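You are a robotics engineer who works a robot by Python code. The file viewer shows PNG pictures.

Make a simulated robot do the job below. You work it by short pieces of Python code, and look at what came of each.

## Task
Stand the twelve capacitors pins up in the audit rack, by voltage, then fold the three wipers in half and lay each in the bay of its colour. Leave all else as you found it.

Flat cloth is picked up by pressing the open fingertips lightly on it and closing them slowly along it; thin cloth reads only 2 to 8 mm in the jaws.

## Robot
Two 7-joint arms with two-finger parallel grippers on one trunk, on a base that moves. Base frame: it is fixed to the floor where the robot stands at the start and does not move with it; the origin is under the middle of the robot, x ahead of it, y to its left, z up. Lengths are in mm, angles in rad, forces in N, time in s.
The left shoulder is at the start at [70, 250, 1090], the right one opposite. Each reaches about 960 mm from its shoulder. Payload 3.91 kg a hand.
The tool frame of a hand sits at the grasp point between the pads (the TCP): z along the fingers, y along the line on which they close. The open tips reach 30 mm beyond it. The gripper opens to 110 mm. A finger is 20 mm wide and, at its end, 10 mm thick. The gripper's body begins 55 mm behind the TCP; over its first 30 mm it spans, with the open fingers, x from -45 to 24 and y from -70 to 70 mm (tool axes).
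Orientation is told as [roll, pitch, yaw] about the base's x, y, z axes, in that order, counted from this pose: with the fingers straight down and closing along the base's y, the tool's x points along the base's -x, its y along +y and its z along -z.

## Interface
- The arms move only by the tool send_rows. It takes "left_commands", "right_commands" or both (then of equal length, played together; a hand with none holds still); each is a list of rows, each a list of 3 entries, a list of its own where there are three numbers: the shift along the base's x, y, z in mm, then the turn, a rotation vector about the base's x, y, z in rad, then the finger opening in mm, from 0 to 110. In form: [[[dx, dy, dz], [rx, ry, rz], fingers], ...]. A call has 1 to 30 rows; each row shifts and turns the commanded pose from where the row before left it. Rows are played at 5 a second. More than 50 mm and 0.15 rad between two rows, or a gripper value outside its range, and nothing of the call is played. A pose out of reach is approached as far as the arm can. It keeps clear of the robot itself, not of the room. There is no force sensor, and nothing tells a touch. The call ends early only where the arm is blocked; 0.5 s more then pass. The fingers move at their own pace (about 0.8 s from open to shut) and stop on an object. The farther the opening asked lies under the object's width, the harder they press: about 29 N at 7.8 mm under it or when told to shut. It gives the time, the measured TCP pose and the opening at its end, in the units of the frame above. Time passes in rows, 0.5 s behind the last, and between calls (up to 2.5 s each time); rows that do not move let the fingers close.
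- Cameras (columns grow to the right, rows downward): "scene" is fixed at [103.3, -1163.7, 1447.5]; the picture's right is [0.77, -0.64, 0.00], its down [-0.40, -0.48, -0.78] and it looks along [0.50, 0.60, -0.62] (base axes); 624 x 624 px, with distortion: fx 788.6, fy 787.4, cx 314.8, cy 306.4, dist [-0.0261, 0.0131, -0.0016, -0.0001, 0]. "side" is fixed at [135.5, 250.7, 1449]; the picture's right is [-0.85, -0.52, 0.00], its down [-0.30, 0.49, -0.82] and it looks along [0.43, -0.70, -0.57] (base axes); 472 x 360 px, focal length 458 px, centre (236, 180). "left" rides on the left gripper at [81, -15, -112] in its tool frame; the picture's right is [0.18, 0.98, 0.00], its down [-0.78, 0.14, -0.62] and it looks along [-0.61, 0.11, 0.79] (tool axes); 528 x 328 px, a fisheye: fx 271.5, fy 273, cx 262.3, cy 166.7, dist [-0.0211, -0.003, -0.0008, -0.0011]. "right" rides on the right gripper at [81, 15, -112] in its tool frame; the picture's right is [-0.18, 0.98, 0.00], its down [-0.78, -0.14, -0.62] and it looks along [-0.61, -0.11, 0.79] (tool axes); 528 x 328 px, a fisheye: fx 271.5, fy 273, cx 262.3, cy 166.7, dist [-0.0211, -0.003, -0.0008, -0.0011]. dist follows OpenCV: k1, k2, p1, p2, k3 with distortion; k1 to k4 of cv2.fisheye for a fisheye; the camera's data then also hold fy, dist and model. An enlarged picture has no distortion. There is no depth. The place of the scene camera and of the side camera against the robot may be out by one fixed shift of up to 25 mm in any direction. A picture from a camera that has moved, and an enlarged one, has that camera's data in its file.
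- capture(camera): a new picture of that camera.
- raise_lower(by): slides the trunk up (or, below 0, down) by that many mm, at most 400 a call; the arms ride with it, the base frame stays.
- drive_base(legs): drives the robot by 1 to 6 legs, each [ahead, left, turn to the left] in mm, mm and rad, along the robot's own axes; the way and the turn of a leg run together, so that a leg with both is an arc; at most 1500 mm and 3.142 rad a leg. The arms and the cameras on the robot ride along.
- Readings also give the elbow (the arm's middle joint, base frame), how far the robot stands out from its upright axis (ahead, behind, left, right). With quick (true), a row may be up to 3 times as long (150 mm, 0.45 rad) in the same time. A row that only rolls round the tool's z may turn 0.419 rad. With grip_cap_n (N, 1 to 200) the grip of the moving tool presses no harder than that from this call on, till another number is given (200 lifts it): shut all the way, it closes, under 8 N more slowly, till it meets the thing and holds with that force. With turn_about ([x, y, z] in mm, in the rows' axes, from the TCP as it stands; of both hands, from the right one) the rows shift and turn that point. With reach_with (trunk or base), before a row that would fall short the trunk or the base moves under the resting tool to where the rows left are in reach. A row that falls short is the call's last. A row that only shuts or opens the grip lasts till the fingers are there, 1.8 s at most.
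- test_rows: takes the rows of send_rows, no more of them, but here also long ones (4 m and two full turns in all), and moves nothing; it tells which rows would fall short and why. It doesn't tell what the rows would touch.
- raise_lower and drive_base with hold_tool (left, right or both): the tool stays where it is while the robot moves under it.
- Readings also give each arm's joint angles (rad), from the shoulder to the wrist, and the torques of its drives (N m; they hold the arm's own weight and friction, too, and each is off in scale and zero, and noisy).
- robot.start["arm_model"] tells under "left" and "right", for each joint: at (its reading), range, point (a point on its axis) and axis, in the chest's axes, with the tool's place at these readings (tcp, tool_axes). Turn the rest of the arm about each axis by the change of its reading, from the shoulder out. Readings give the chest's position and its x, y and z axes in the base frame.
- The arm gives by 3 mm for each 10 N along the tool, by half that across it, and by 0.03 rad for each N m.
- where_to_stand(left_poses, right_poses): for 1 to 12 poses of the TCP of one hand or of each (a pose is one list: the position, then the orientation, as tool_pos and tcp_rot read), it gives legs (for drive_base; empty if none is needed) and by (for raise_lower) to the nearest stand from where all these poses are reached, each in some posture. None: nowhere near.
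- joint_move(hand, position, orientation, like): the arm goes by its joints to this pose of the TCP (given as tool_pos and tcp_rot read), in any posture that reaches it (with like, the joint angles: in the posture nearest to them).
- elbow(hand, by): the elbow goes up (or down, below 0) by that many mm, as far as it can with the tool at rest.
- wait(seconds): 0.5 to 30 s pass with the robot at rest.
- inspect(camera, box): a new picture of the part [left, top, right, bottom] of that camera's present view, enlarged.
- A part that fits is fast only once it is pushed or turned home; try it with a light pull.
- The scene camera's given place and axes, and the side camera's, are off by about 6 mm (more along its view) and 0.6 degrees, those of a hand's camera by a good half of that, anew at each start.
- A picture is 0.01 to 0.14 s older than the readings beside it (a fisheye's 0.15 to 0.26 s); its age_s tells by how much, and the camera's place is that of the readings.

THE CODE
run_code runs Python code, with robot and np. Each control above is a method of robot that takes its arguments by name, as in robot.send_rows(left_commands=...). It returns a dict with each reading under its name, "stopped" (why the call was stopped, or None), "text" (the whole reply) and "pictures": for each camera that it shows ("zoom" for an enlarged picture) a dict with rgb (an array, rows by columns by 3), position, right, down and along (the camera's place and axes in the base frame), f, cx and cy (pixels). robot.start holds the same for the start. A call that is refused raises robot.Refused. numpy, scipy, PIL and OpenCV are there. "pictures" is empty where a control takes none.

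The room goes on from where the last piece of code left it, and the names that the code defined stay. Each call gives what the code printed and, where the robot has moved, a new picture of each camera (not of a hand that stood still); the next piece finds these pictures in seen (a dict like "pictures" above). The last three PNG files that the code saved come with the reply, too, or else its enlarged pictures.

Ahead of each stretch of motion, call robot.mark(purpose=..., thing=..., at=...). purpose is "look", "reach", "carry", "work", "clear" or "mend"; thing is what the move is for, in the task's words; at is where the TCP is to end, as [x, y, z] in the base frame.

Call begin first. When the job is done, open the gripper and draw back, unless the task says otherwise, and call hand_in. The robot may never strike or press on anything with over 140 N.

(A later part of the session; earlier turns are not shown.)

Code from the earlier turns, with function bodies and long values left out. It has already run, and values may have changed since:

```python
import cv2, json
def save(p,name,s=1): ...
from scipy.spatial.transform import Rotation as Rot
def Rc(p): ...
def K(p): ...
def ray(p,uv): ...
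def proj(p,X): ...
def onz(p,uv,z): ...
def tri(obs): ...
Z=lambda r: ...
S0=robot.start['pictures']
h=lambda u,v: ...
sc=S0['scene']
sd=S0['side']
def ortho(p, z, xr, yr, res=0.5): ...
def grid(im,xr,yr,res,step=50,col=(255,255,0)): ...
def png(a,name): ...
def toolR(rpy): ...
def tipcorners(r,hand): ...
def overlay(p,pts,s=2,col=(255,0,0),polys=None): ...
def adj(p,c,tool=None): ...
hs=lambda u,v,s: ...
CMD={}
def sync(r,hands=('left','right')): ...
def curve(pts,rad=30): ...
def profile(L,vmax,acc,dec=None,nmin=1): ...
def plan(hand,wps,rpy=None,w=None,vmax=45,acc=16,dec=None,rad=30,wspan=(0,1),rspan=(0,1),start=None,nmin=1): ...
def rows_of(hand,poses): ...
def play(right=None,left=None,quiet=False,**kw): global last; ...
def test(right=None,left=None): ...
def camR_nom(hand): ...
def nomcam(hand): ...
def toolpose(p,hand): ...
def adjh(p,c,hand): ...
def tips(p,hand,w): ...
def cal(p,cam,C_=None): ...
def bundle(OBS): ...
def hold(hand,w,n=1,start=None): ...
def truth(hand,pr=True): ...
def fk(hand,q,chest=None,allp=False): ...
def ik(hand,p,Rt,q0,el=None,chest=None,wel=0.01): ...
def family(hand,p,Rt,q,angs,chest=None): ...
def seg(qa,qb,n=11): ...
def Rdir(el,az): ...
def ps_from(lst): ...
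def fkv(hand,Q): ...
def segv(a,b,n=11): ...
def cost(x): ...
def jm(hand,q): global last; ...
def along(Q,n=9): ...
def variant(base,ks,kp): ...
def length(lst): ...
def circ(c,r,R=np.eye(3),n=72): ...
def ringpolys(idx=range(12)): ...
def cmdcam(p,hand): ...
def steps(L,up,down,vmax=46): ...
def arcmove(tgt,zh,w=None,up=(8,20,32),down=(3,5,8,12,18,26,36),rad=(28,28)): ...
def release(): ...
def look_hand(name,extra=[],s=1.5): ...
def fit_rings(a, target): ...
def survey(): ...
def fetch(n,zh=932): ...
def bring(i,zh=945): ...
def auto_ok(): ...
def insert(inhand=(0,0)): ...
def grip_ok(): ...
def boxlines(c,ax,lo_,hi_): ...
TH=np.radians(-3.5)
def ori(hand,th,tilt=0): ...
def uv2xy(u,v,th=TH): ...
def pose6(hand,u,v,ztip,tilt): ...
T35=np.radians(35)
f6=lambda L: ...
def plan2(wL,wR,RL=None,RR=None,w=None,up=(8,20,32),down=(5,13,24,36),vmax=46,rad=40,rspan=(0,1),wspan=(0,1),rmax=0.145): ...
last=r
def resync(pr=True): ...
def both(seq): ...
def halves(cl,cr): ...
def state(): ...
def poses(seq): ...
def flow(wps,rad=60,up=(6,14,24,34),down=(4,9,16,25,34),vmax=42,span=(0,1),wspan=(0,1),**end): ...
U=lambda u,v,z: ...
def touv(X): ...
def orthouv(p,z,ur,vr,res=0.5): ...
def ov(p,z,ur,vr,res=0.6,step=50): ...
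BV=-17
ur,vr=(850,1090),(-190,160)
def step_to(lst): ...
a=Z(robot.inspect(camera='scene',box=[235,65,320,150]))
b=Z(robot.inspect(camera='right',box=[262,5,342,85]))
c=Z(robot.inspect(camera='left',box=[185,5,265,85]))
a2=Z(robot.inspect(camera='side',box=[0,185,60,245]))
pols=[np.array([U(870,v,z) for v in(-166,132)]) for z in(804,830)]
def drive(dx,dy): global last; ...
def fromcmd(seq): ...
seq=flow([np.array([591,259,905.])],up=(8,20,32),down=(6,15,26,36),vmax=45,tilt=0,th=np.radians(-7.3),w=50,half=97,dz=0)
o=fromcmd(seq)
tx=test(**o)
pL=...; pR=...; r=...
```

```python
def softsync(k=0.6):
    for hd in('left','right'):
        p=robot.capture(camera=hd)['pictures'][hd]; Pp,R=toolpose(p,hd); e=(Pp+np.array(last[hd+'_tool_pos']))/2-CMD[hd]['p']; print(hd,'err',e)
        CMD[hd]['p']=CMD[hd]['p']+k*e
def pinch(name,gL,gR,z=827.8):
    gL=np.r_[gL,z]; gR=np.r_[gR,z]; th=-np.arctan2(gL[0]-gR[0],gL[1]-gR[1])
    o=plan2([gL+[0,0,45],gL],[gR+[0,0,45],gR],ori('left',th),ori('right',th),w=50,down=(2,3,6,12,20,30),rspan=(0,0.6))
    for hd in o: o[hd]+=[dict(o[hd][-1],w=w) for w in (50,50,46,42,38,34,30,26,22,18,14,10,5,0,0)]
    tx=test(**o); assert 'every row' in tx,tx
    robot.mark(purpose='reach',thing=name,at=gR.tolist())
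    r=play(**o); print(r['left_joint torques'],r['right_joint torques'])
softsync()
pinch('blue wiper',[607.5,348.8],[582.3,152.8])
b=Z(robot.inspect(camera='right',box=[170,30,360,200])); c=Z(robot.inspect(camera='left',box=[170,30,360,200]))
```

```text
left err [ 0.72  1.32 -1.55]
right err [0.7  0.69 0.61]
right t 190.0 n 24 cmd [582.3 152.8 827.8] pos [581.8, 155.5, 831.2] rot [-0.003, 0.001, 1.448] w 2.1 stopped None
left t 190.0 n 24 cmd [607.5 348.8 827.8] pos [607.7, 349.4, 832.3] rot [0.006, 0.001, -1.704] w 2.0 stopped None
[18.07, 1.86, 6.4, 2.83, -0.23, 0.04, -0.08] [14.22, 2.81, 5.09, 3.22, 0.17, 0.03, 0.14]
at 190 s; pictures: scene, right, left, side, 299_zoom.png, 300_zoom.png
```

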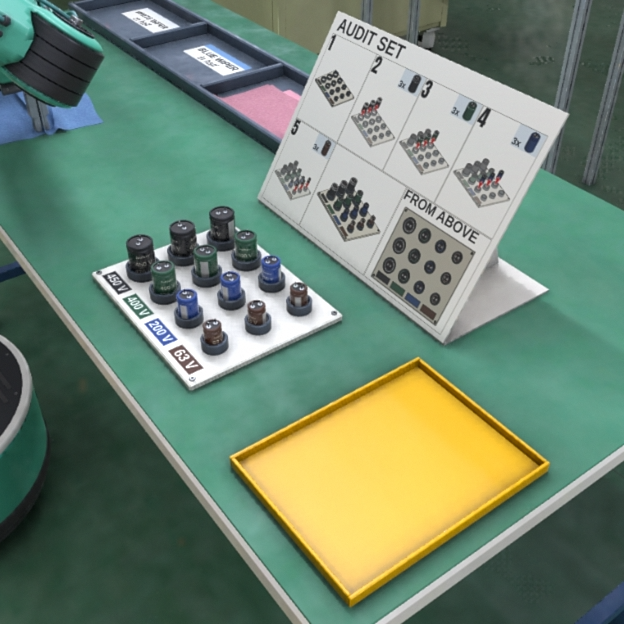

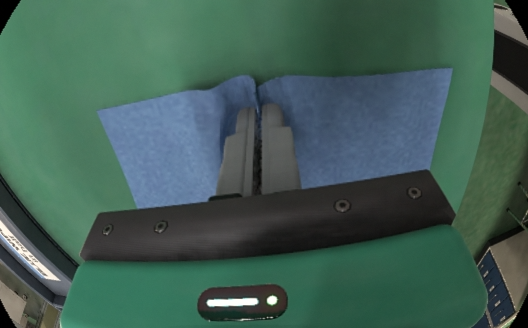

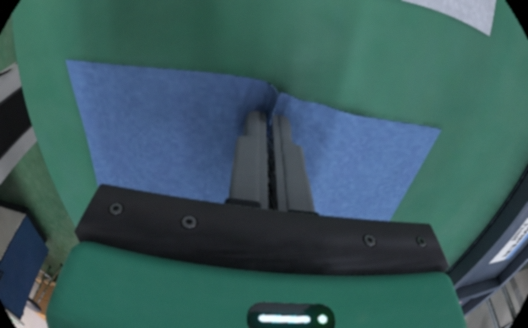

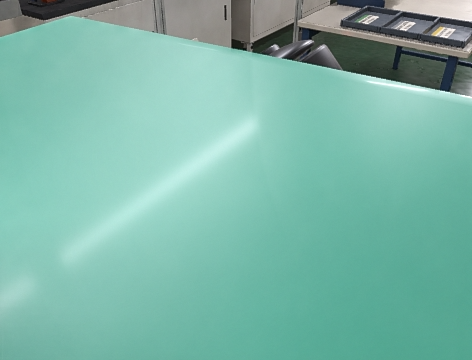

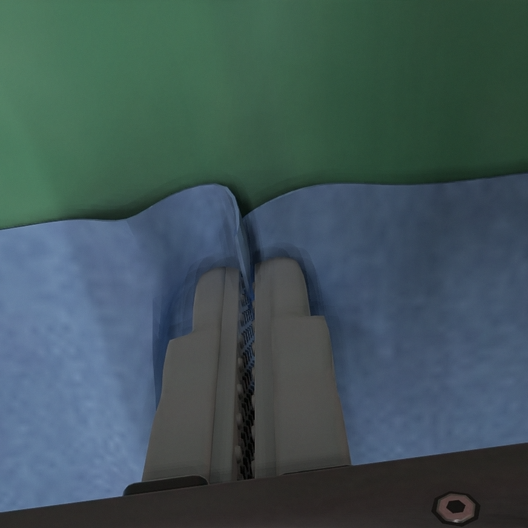

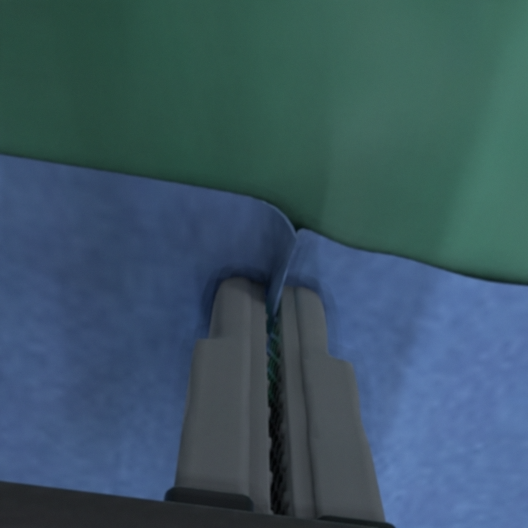

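```python
halves([(66,59),(441,129)],[(452,68),(98,110)])
s0=state(); BV=290
seq=flow([s0['M']+[0,0,185],U(1036,BV,968)],rad=70,span=(0.35,1),tilt=np.radians(32),th=TH)
o=poses(seq); tx=test(**o); print(len(seq),tx)
if 'every row' in tx:
    robot.mark(purpose='work',thing='blue wiper',at=o['right'][-1]['p'].tolist())
    r=play(**o); print(r['left_elbow'],r['right_elbow'])
    a=Z(robot.inspect(camera='scene',box=[140,0,290,110]))
    pL=cal(robot.capture(camera='left')['pictures']['left'],'left'); pR=cal(robot.capture(camera='right')['pictures']['right'],'right')
    ur,vr=(830,1110),(BV-185,BV+195)
    png(np.concatenate([np.concatenate([ov(q,z,ur,vr) for q in(pL,pR)],1) for z in(804,840)],0),'a.png'); save(a,'b.png',1.3)
```

```text
left [[484.1, 399.1], [728.1, 358.9]] tool y [-129.38  117.69] tool x [33.28 25.52]
right [[455.2, 148.4], [681.7, 110.1]] tool y [ 126.21 -103.25] tool x [21.22 31.85]
20 every row is in reach
right t 195.2 n 20 cmd [1029.87  128.56  993.44] pos [1028.9, 131.4, 994.2] rot [-0.558, 0.003, 1.507] w 2.1 stopped None
left t 195.2 n 20 cmd [1041.94  325.81  993.44] pos [1041.8, 325.9, 993.7] rot [0.557, 0.002, -1.633] w 2.0 stopped None
[629.7, 537.1, 1198.7] [613.7, -66.8, 1175.5]
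at 195 s; pictures: scene, right, left, side, a.png, b.png
```

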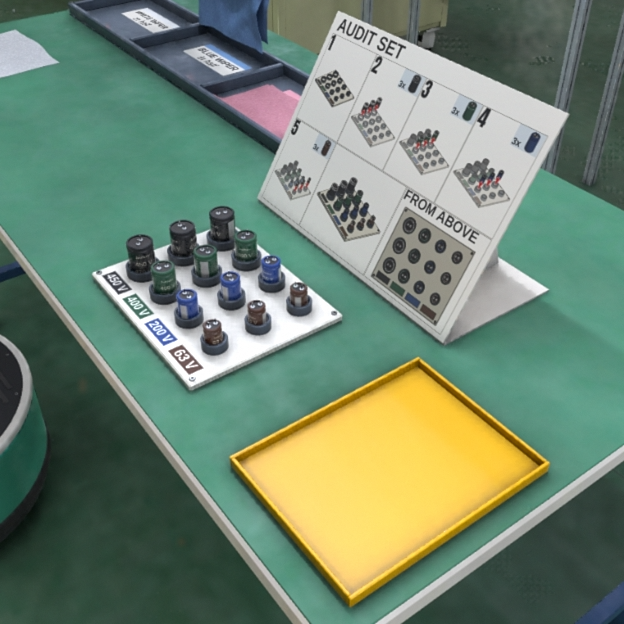

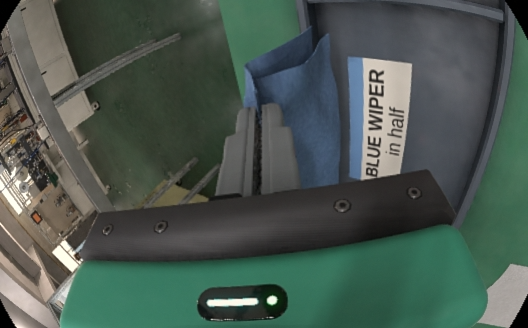

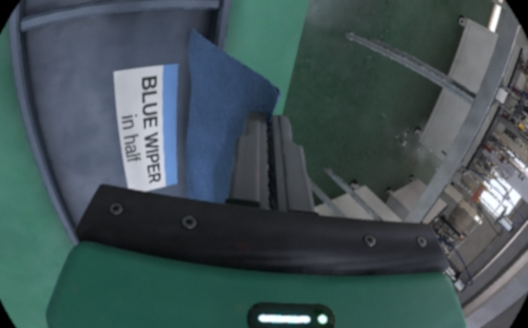

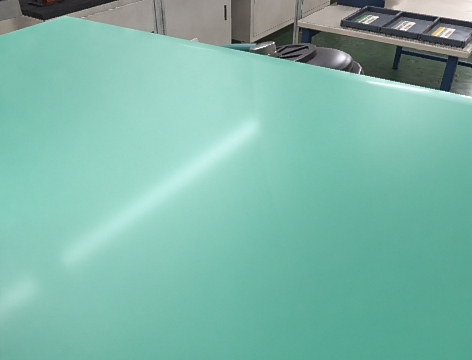

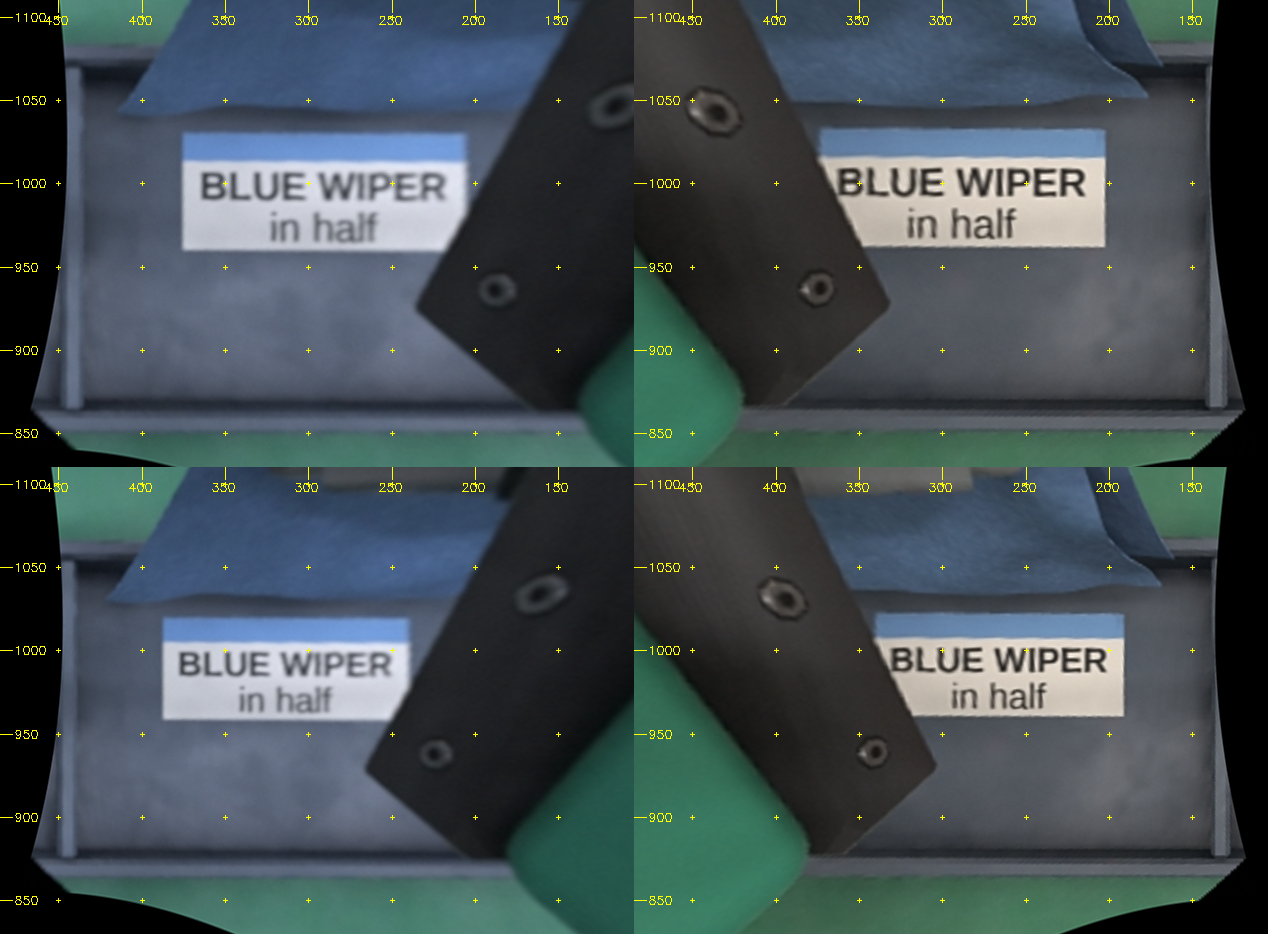

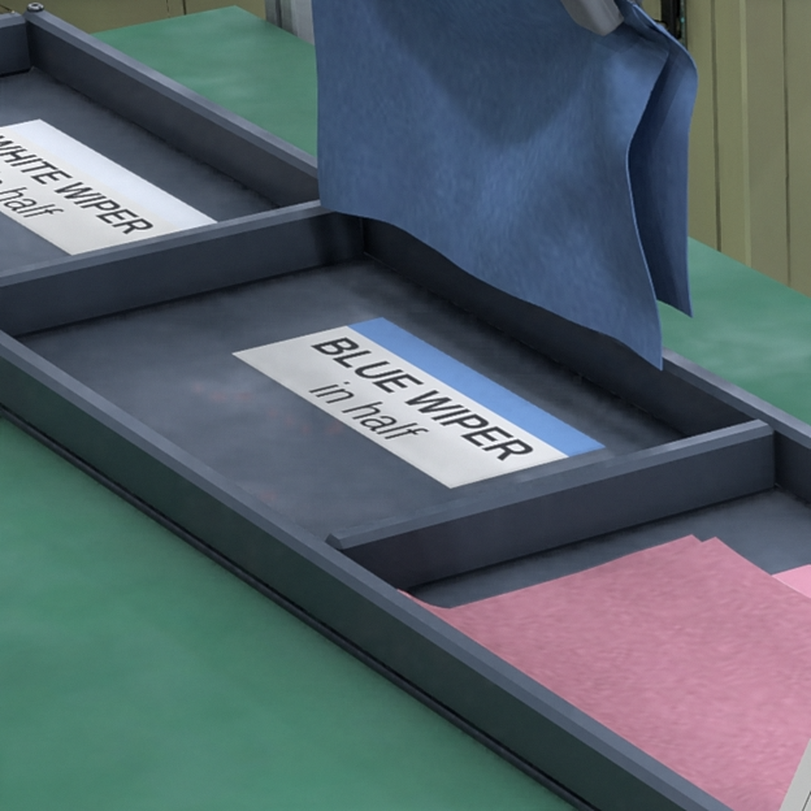

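```python
sz=cal(a,'scene')
for nm,us,pp,uh in [('near R',(662,371),pR,(329,33)),('far R',(692,318),pR,(311,26.5)),('near L',(321,207),pL,(191.5,29))]:
    X,e=tri([(sz,hs(*us,1.3)),(pp,uh)]); print(nm,touv(X),e)
pz=cal(Z(robot.inspect(camera='scene',box=[195,70,295,150])),'scene')
png(overlay(pz,[U(880,100,z) for z in(805,810,815,820,825,830)],1.5,polys=[np.array([U(870,v,830) for v in(-166,132)])]),'a.png')
```

```text
near R [[1036.84  168.54  842.36]] [0.3, 0.3]
far R [[1044.48  157.98  864.14]] [0.5, 0.5]
near L [[1032.28  419.03  835.4 ]] [0.2, 0.2]
at 195 s; pictures: a.png
```

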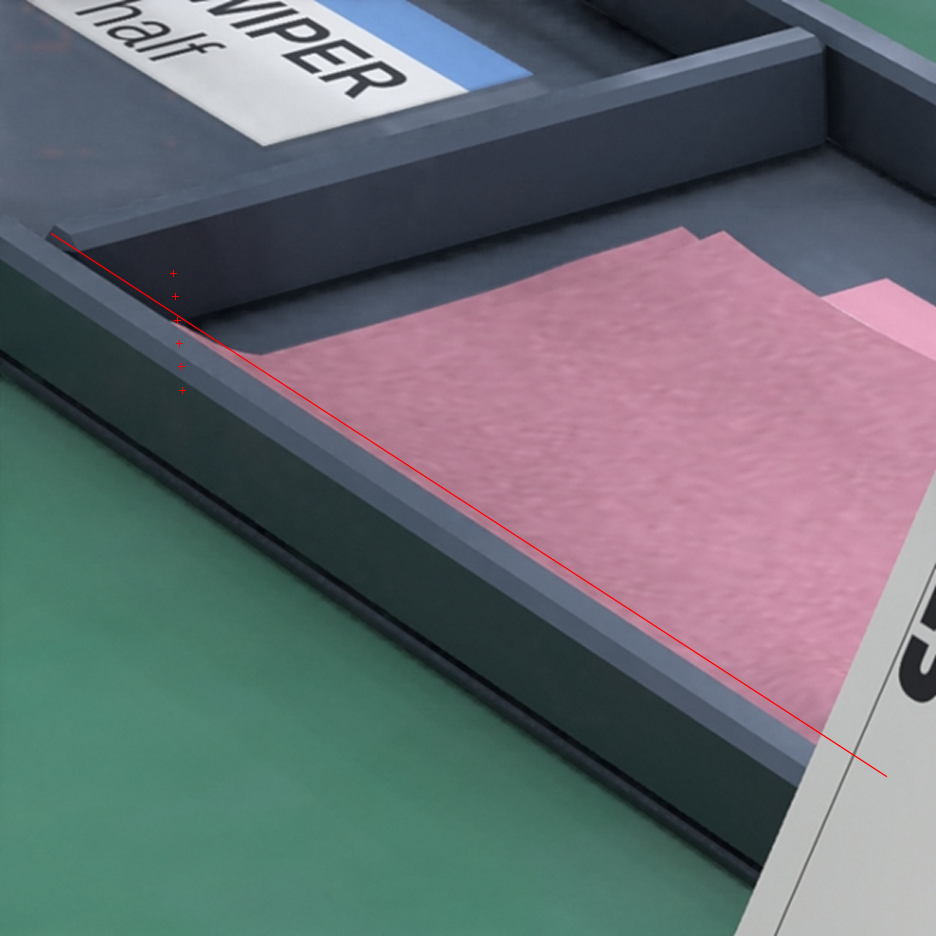

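```python
BV=288
seq=flow([U(1041,BV,946),U(1022,BV,910),U(968,BV,864),U(918,BV,819)],rad=[8,20,30],up=(5,9),down=(4,8,12),vmax=13,tilt=T35)
o=poses(seq); tx=test(**o); print(len(seq),tx)
if 'every row' in tx:
    robot.mark(purpose='carry',thing='blue wiper',at=o['right'][-1]['p'].tolist())
    r=play(**o)
    b=Z(robot.inspect(camera='right',box=[100,10,340,200])); c=Z(robot.inspect(camera='left',box=[190,10,430,200]))
    pL=cal(robot.capture(camera='left')['pictures']['left'],'left'); pR=cal(robot.capture(camera='right')['pictures']['right'],'right')
    ur,vr=(850,1090),(BV-175,BV+175)
    png(np.concatenate([ov(q,805,ur,vr,0.55,25) for q in(pL,pR)],1),'a.png'); save(b,'b.png',1.3); save(c,'c.png',1.3)
```

```text
18 every row is in reach
right t 199.6 n 18 cmd [910.66 133.85 843.57] pos [908.9, 135.7, 843.9] rot [-0.611, -0.001, 1.51] w 2.1 stopped None
left t 199.6 n 18 cmd [922.73 331.09 843.57] pos [921.2, 332.3, 843.7] rot [0.612, 0.0, -1.635] w 2.0 stopped None
at 200 s; pictures: scene, right, left, side, a.png, b.png, c.png
```

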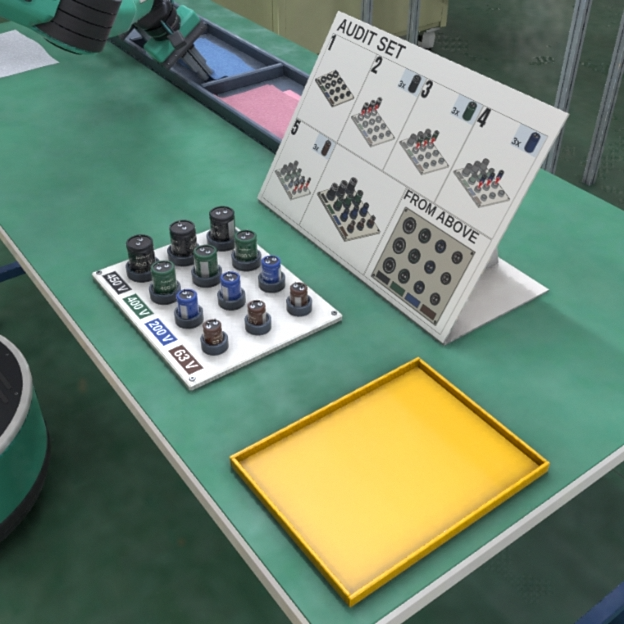

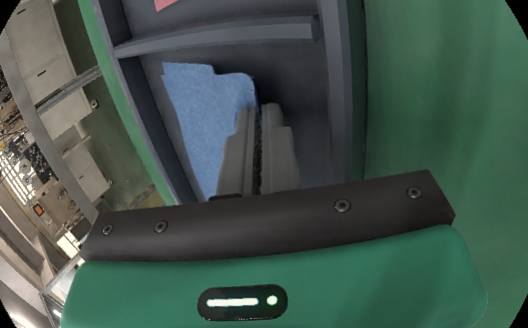

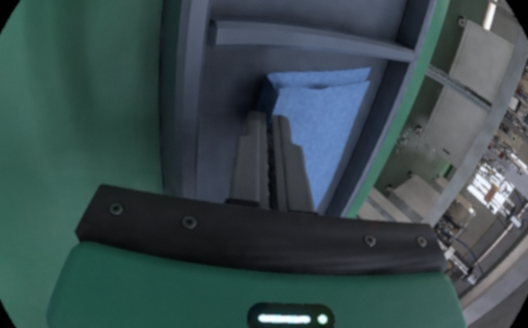

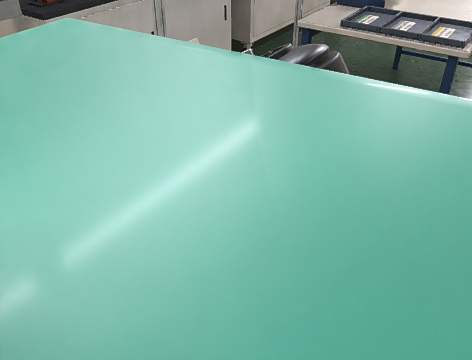

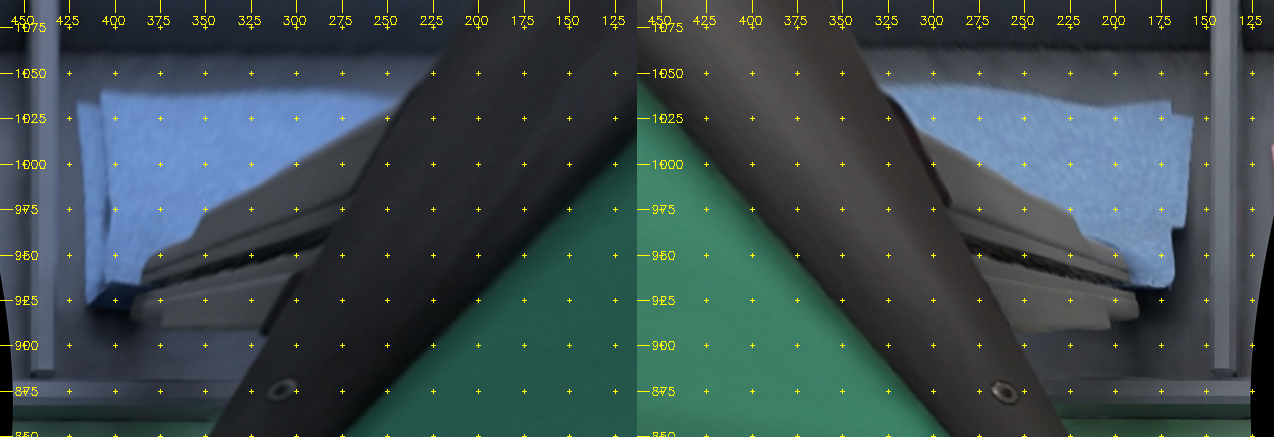

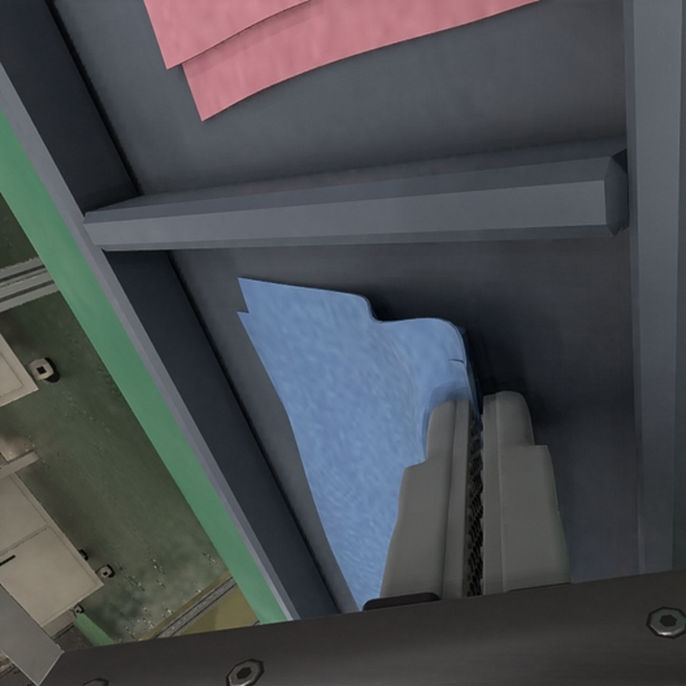

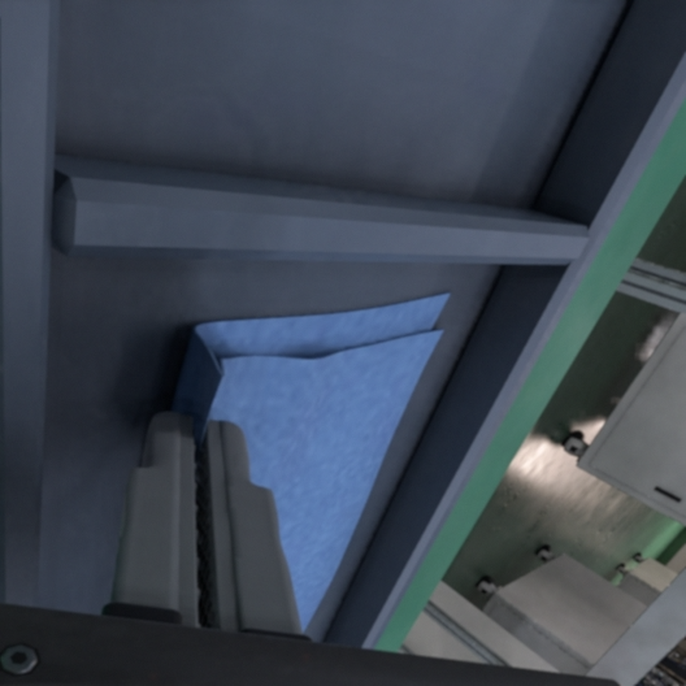

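```python
def letgo(name):
    robot.mark(purpose='clear',thing=name,at=(U(868,BV-97,910)+[-17,0,25]).tolist())
    return play(**poses(step_to([(915,820,4),(913,822,10),(912,823,15),(910,826,15),(904,835,16),(895,849,18),(884,868,22),(874,888,28),(869,904,34),(868,910,36)])))
def result():
    global pL,pR
    pL=cal(robot.capture(camera='left')['pictures']['left'],'left'); pR=cal(robot.capture(camera='right')['pictures']['right'],'right')
    ur,vr=(850,1090),(BV-175,BV+175)
    png(np.concatenate([ov(q,805,ur,vr,0.55,25) for q in(pL,pR)],1),'a.png')
r=letgo('blue wiper'); result()
a=Z(robot.inspect(camera='scene',box=[150,20,320,150])); save(a,'b.png',1.4)
c=Z(robot.inspect(camera='left',box=[185,5,345,125])); save(c,'c.png',1.4)
```

```text
right t 202.7 n 10 cmd [860.76 136.9  934.57] pos [859.8, 138.3, 935.0] rot [-0.611, 0.001, 1.51] w 35.9 stopped None
left t 202.7 n 10 cmd [872.82 334.15 934.57] pos [873.5, 333.4, 934.8] rot [0.608, 0.001, -1.633] w 35.9 stopped None
at 203 s; pictures: scene, right, left, side, a.png, b.png, c.png
```

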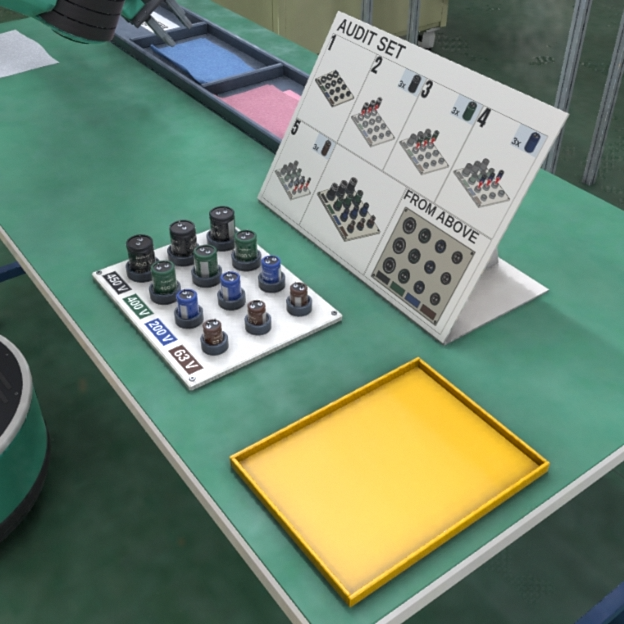

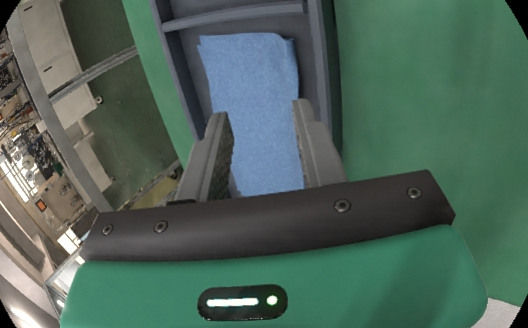

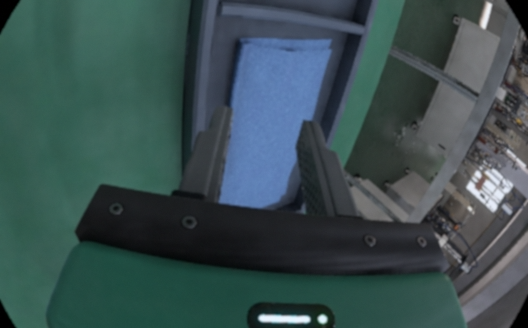

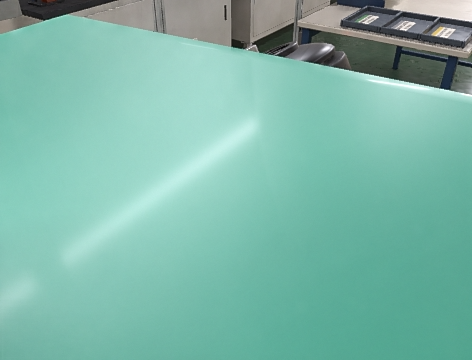

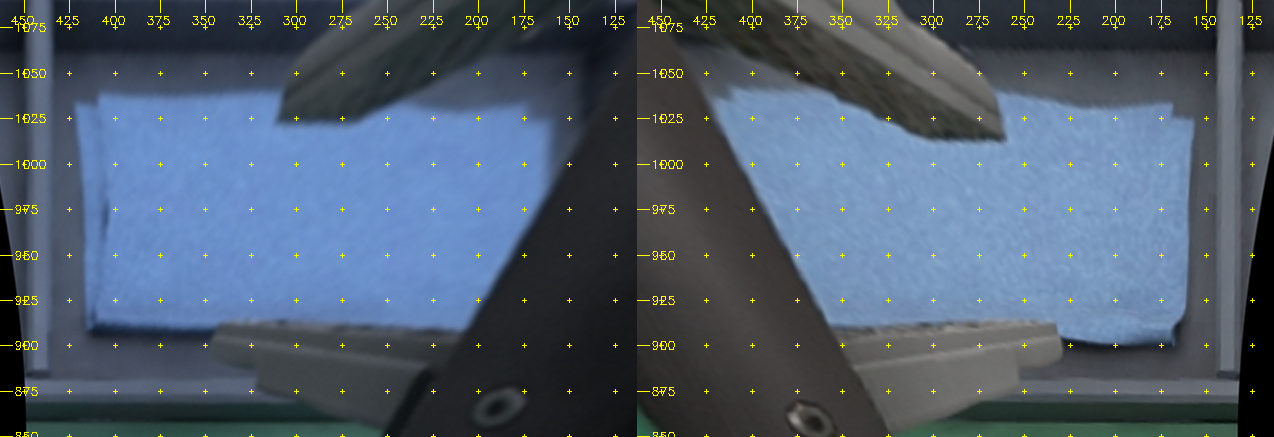

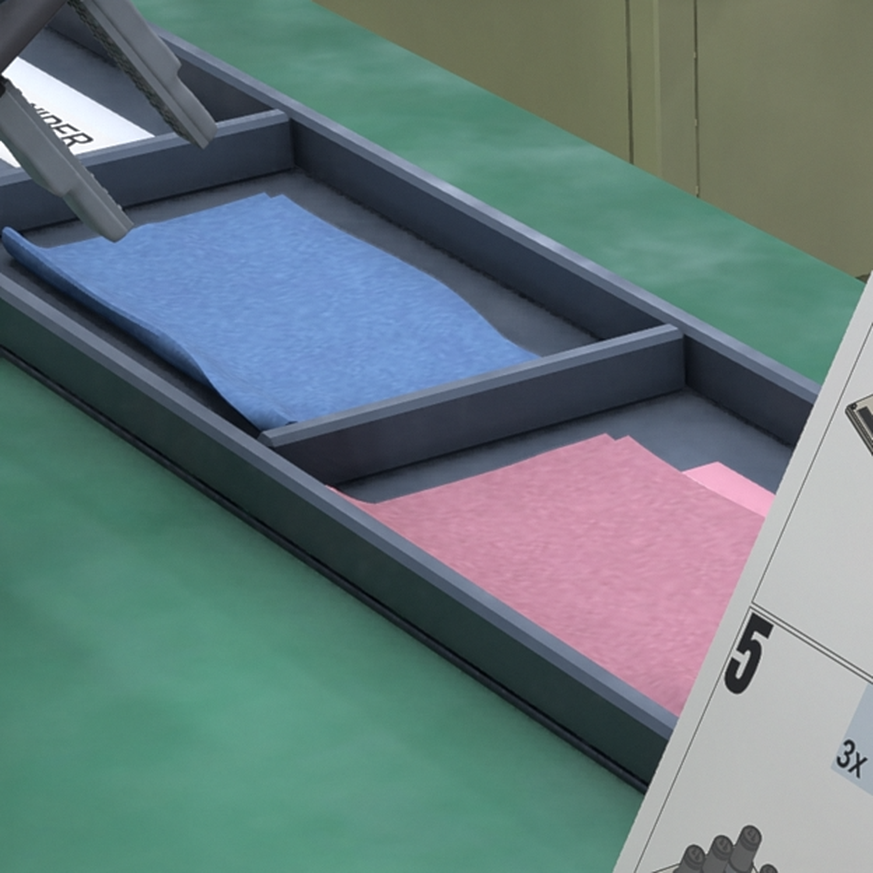

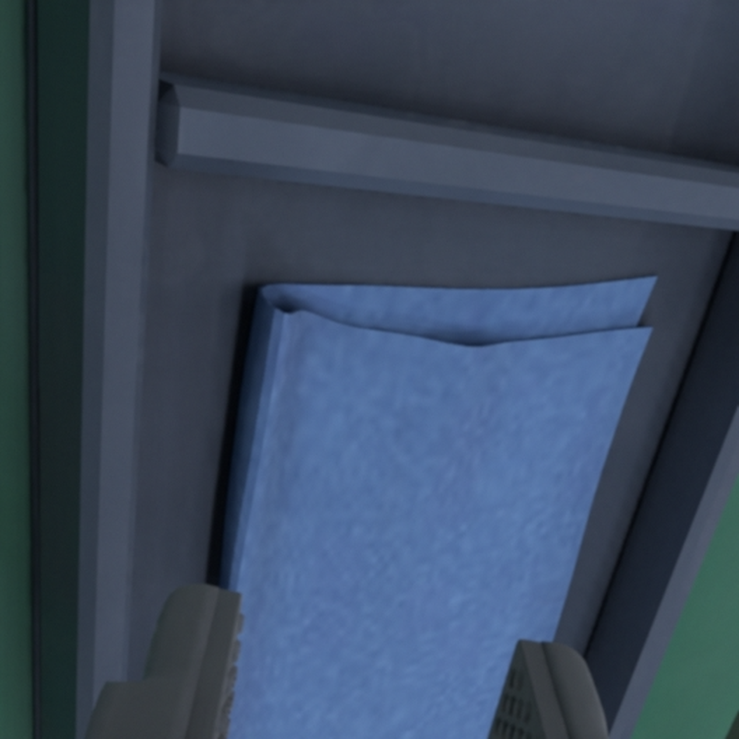

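```python
X,e=tri([(cal(a,'scene'),hs(9,228,1.4)),(cal(c,'left'),hs(287,311,1.4))]); print('blue fold top',touv(X),e)
# where is the bench's left front leg?
for nm,p in(('start right',cal(S0['right'],'right')),):
    print(nm,onz(p,[(226,88),(517,86),(58,125)],0))
png(cv2.resize(np.asarray(robot.capture(camera='left')['pictures']['left']['rgb']).astype(np.uint8),None,fx=2,fy=2,interpolation=cv2.INTER_CUBIC),'a.png')
png(cv2.resize(np.asarray(S0['right']['rgb']).astype(np.uint8),None,fx=2,fy=2,interpolation=cv2.INTER_CUBIC),'b.png')
print(onz(cal(sc,'scene'),[(0,277),(22,268)],200),onz(cal(sc,'scene'),[(0,277),(22,268)],150))
print(onz(cal(sd,'side'),[(333,331)],0))
```

```text
blue fold top [[908.84 413.07 816.88]] [0.1, 0.1]
start right [[  388.39  -886.78     0.  ]
 [  515.82   758.16     0.  ]
 [  328.59 -1851.52     0.  ]]
[[555.9  647.89 200.  ]
 [617.97 649.53 200.  ]] [[573.66 721.2  150.  ]
 [638.23 722.9  150.  ]]
[[ 398.5  -871.18    0.  ]]
at 203 s; pictures: a.png, b.png
```

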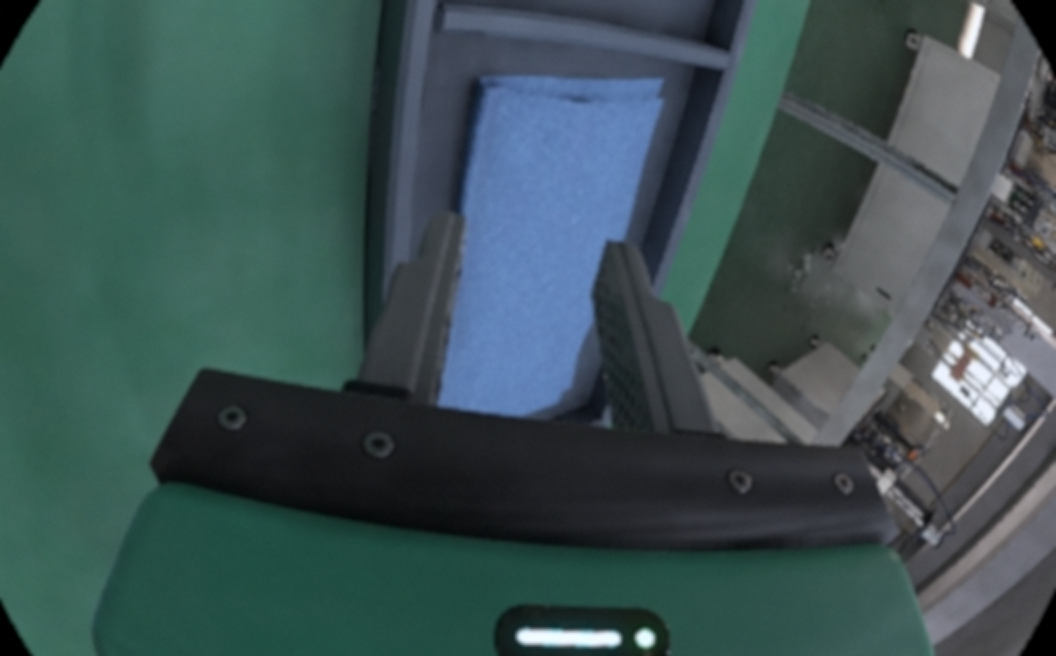

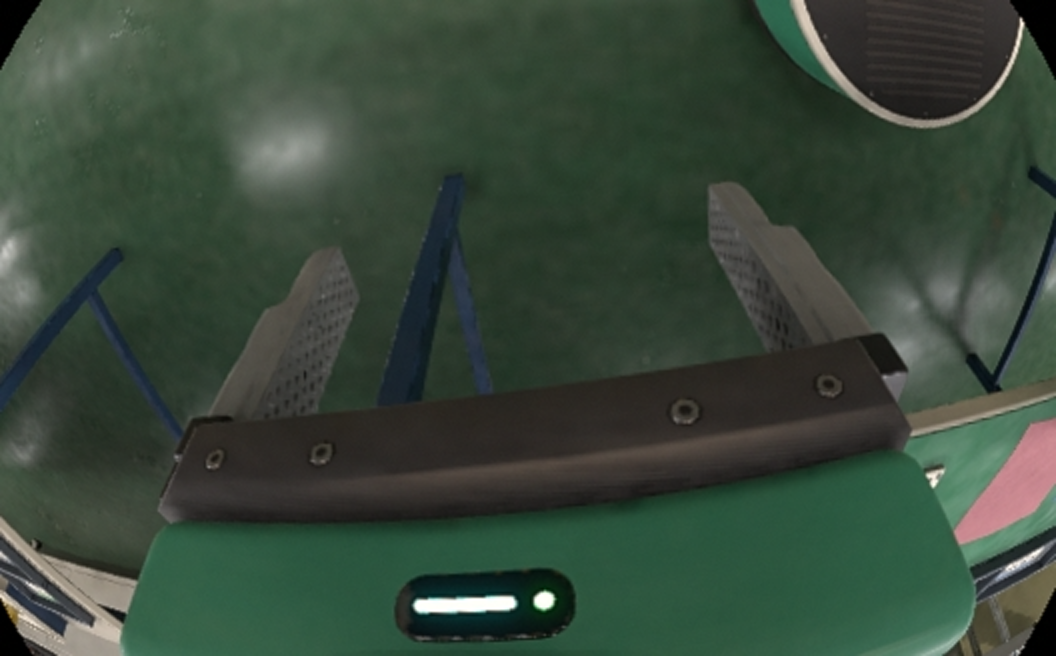

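```python
robot.mark(purpose='reach',thing='white wiper',at=[606,469,830])
r=drive(20,228)
assert not r['stopped'],r['text']
seq=flow([np.array([611,565,905.])],up=(8,20,32),down=(6,15,26,36),vmax=45,tilt=0,th=np.radians(-3),w=50,half=97,dz=0)
o=fromcmd(seq); tx=test(**o); print(len(seq),tx)
if 'every row' in tx:
    r=play(**o); print(r['left_elbow'],r['right_elbow'])
    pL=cal(robot.capture(camera='left')['pictures']['left'],'left'); pR=cal(robot.capture(camera='right')['pictures']['right'],'right')
    xr,yr=(420,820),(380,760)
    png(np.concatenate([grid(ortho(q,801,xr,yr,0.6),xr,yr,0.6,25,(255,0,0)) for q in(pL,pR)],1),'a.png')
```

```text
205.0 [193.1, 491.9, -0.005] None
left [893.93 561.86 934.66] [0.6089, 0.0006, -1.636]
right [879.98 365.56 935.87] [-0.6113, 0.0004, 1.5083]
11 every row is in reach
right t 208.2 n 11 cmd [605.92 468.13 935.  ] pos [604.9, 470.1, 933.7] rot [-0.001, -0.001, 1.515] w 49.2 stopped None
left t 208.2 n 11 cmd [616.08 661.87 935.  ] pos [617.2, 661.4, 936.0] rot [0.0, -0.001, -1.627] w 49.1 stopped None
[522.5, 1020.6, 1167.7] [559.7, 109.2, 1062.1]
at 208 s; pictures: scene, right, left, side, a.png
```

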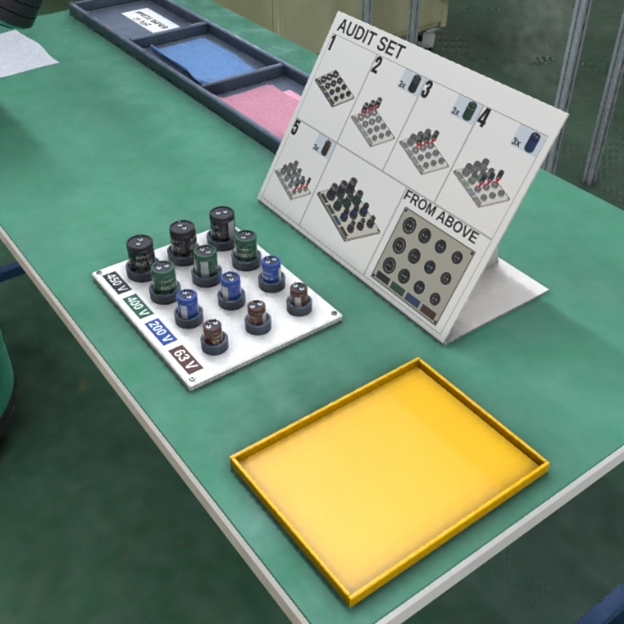

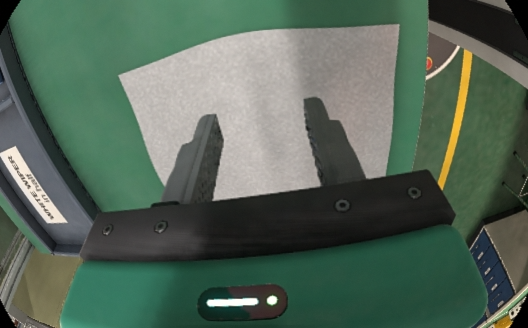

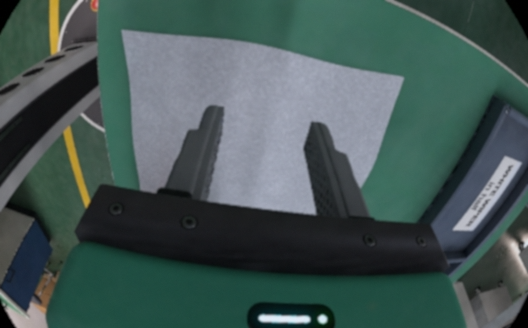

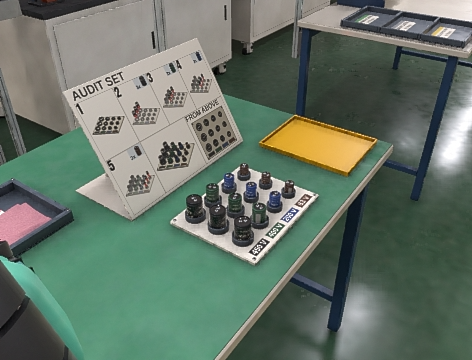

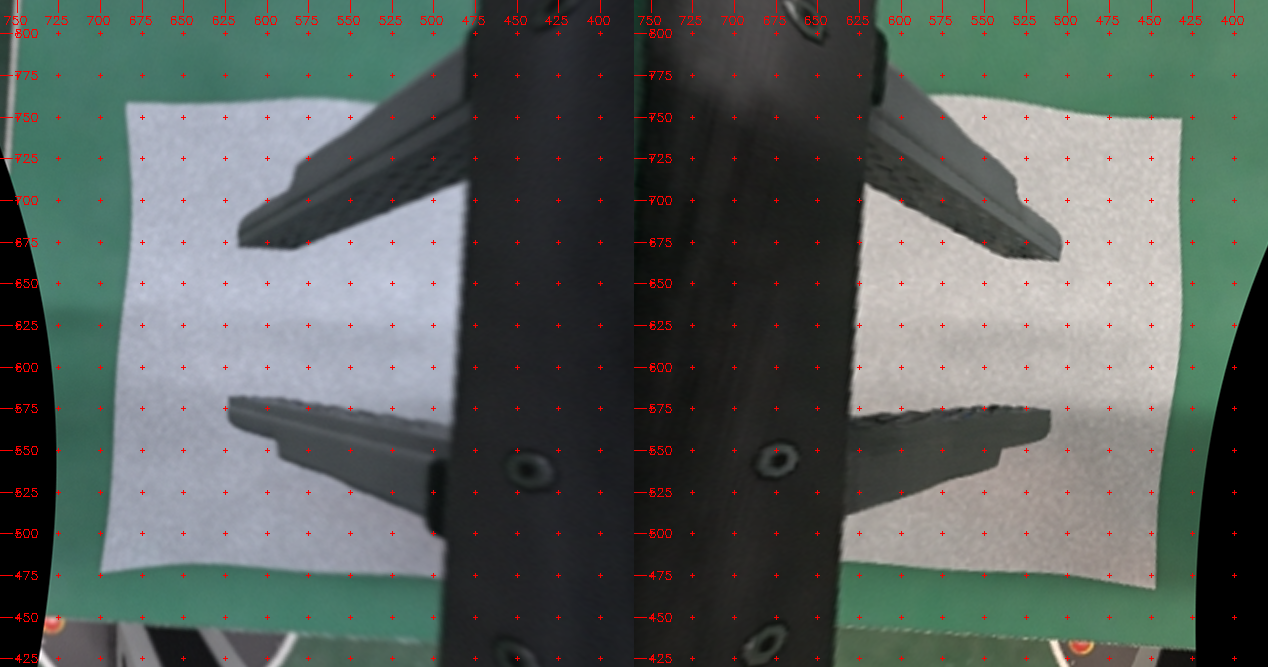

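```python
softsync()
pinch('white wiper',[619.5,658],[609,463])
b=Z(robot.inspect(camera='right',box=[170,30,360,200])); c=Z(robot.inspect(camera='left',box=[170,30,360,200]))
```

```text
left err [1.48 0.06 1.41]
right err [-0.15  1.66 -0.76]
right t 218.1 n 24 cmd [609.  463.  827.8] pos [607.6, 462.6, 831.0] rot [-0.001, -0.001, 1.519] w 4.7 stopped None
left t 218.1 n 24 cmd [619.5 658.  827.8] pos [619.7, 657.1, 830.6] rot [-0.002, 0.001, -1.627] w 5.9 stopped None
[15.17, 4.9, 4.23, 0.71, -0.39, -0.1, -0.15] [15.38, 1.46, 5.7, 3.76, -0.08, -0.16, 0.11]
at 218 s; pictures: scene, right, left, side, 337_zoom.png, 338_zoom.png
```

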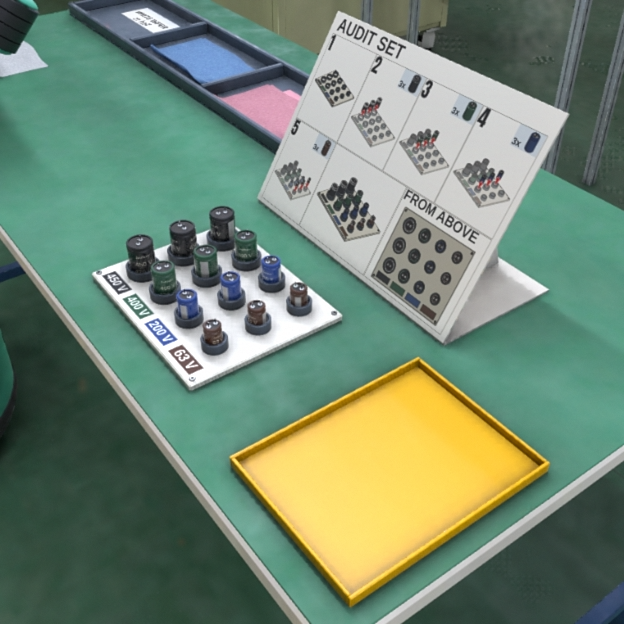

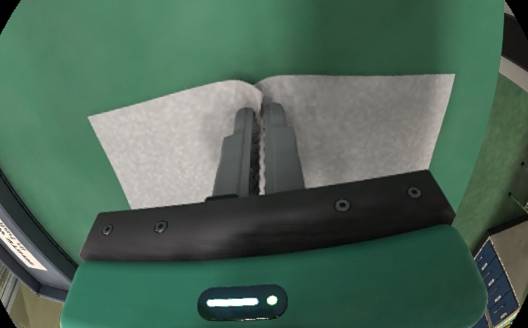

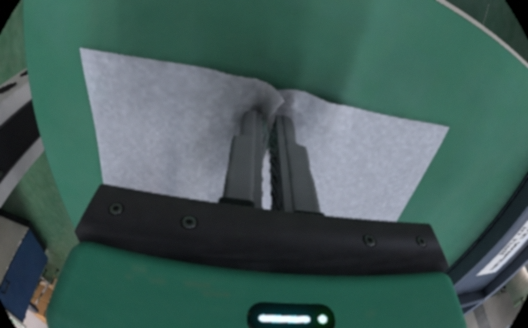

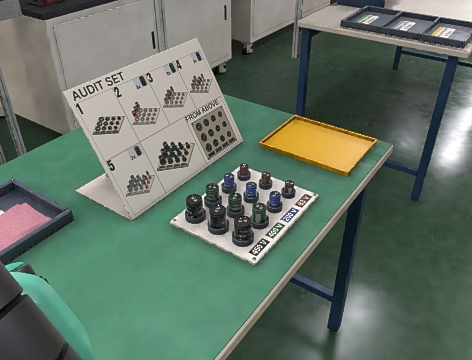

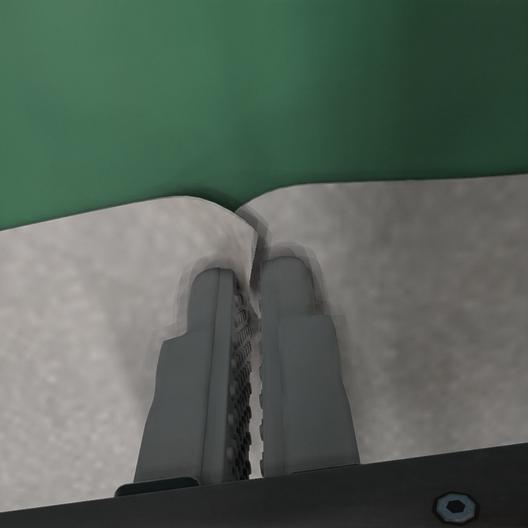

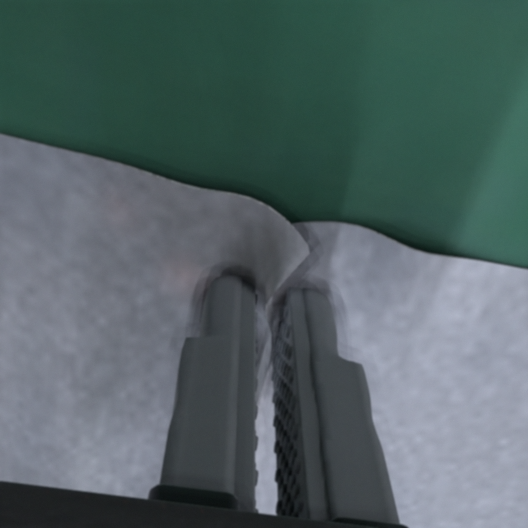

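```python
halves([(80,47),(449,127)],[(455,73),(88,116)])
s0=state(); BV=594
seq=flow([s0['M']+[0,0,185],U(1036,BV,968)],rad=70,span=(0.35,1),tilt=np.radians(32),th=TH)
o=poses(seq); tx=test(**o); print(len(seq),tx)
ex=poses([dict(seq[-1],M=U(1042,BV,935))]); print(test(**{k:o[k]+ex[k] for k in o}))
if 'every row' in tx:
    robot.mark(purpose='work',thing='white wiper',at=o['right'][-1]['p'].tolist())
    r=play(**o); print(r['left_elbow'],r['right_elbow'])
    a=Z(robot.inspect(camera='scene',box=[70,0,220,90]))
    pL=cal(robot.capture(camera='left')['pictures']['left'],'left'); pR=cal(robot.capture(camera='right')['pictures']['right'],'right')
    ur,vr=(830,1110),(BV-185,BV+195)
    png(np.concatenate([np.concatenate([ov(q,z,ur,vr) for q in(pL,pR)],1) for z in(804,840)],0),'a.png'); save(a,'b.png',1.3)
```

```text
left [[503.4, 703.9], [743.4, 678.9]] tool y [-117.41  123.61] tool x [40.55 29.  ]
right [[478.7, 451.8], [721.0, 427.0]] tool y [ 129.4  -113.82] tool x [17.67 30.23]
20 every row is in reach
every row is in reach
right t 223.2 n 20 cmd [1048.5   433.16  993.44] pos [1048.6, 431.3, 993.7] rot [-0.558, -0.007, 1.51] w 1.9 stopped None
left t 223.2 n 20 cmd [1060.42  628.08  993.44] pos [1059.7, 629.7, 992.9] rot [0.556, -0.001, -1.631] w 2.2 stopped None
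[640.5, 831.0, 1198.3] [646.5, 214.1, 1183.5]
at 223 s; pictures: scene, right, left, side, a.png, b.png
```

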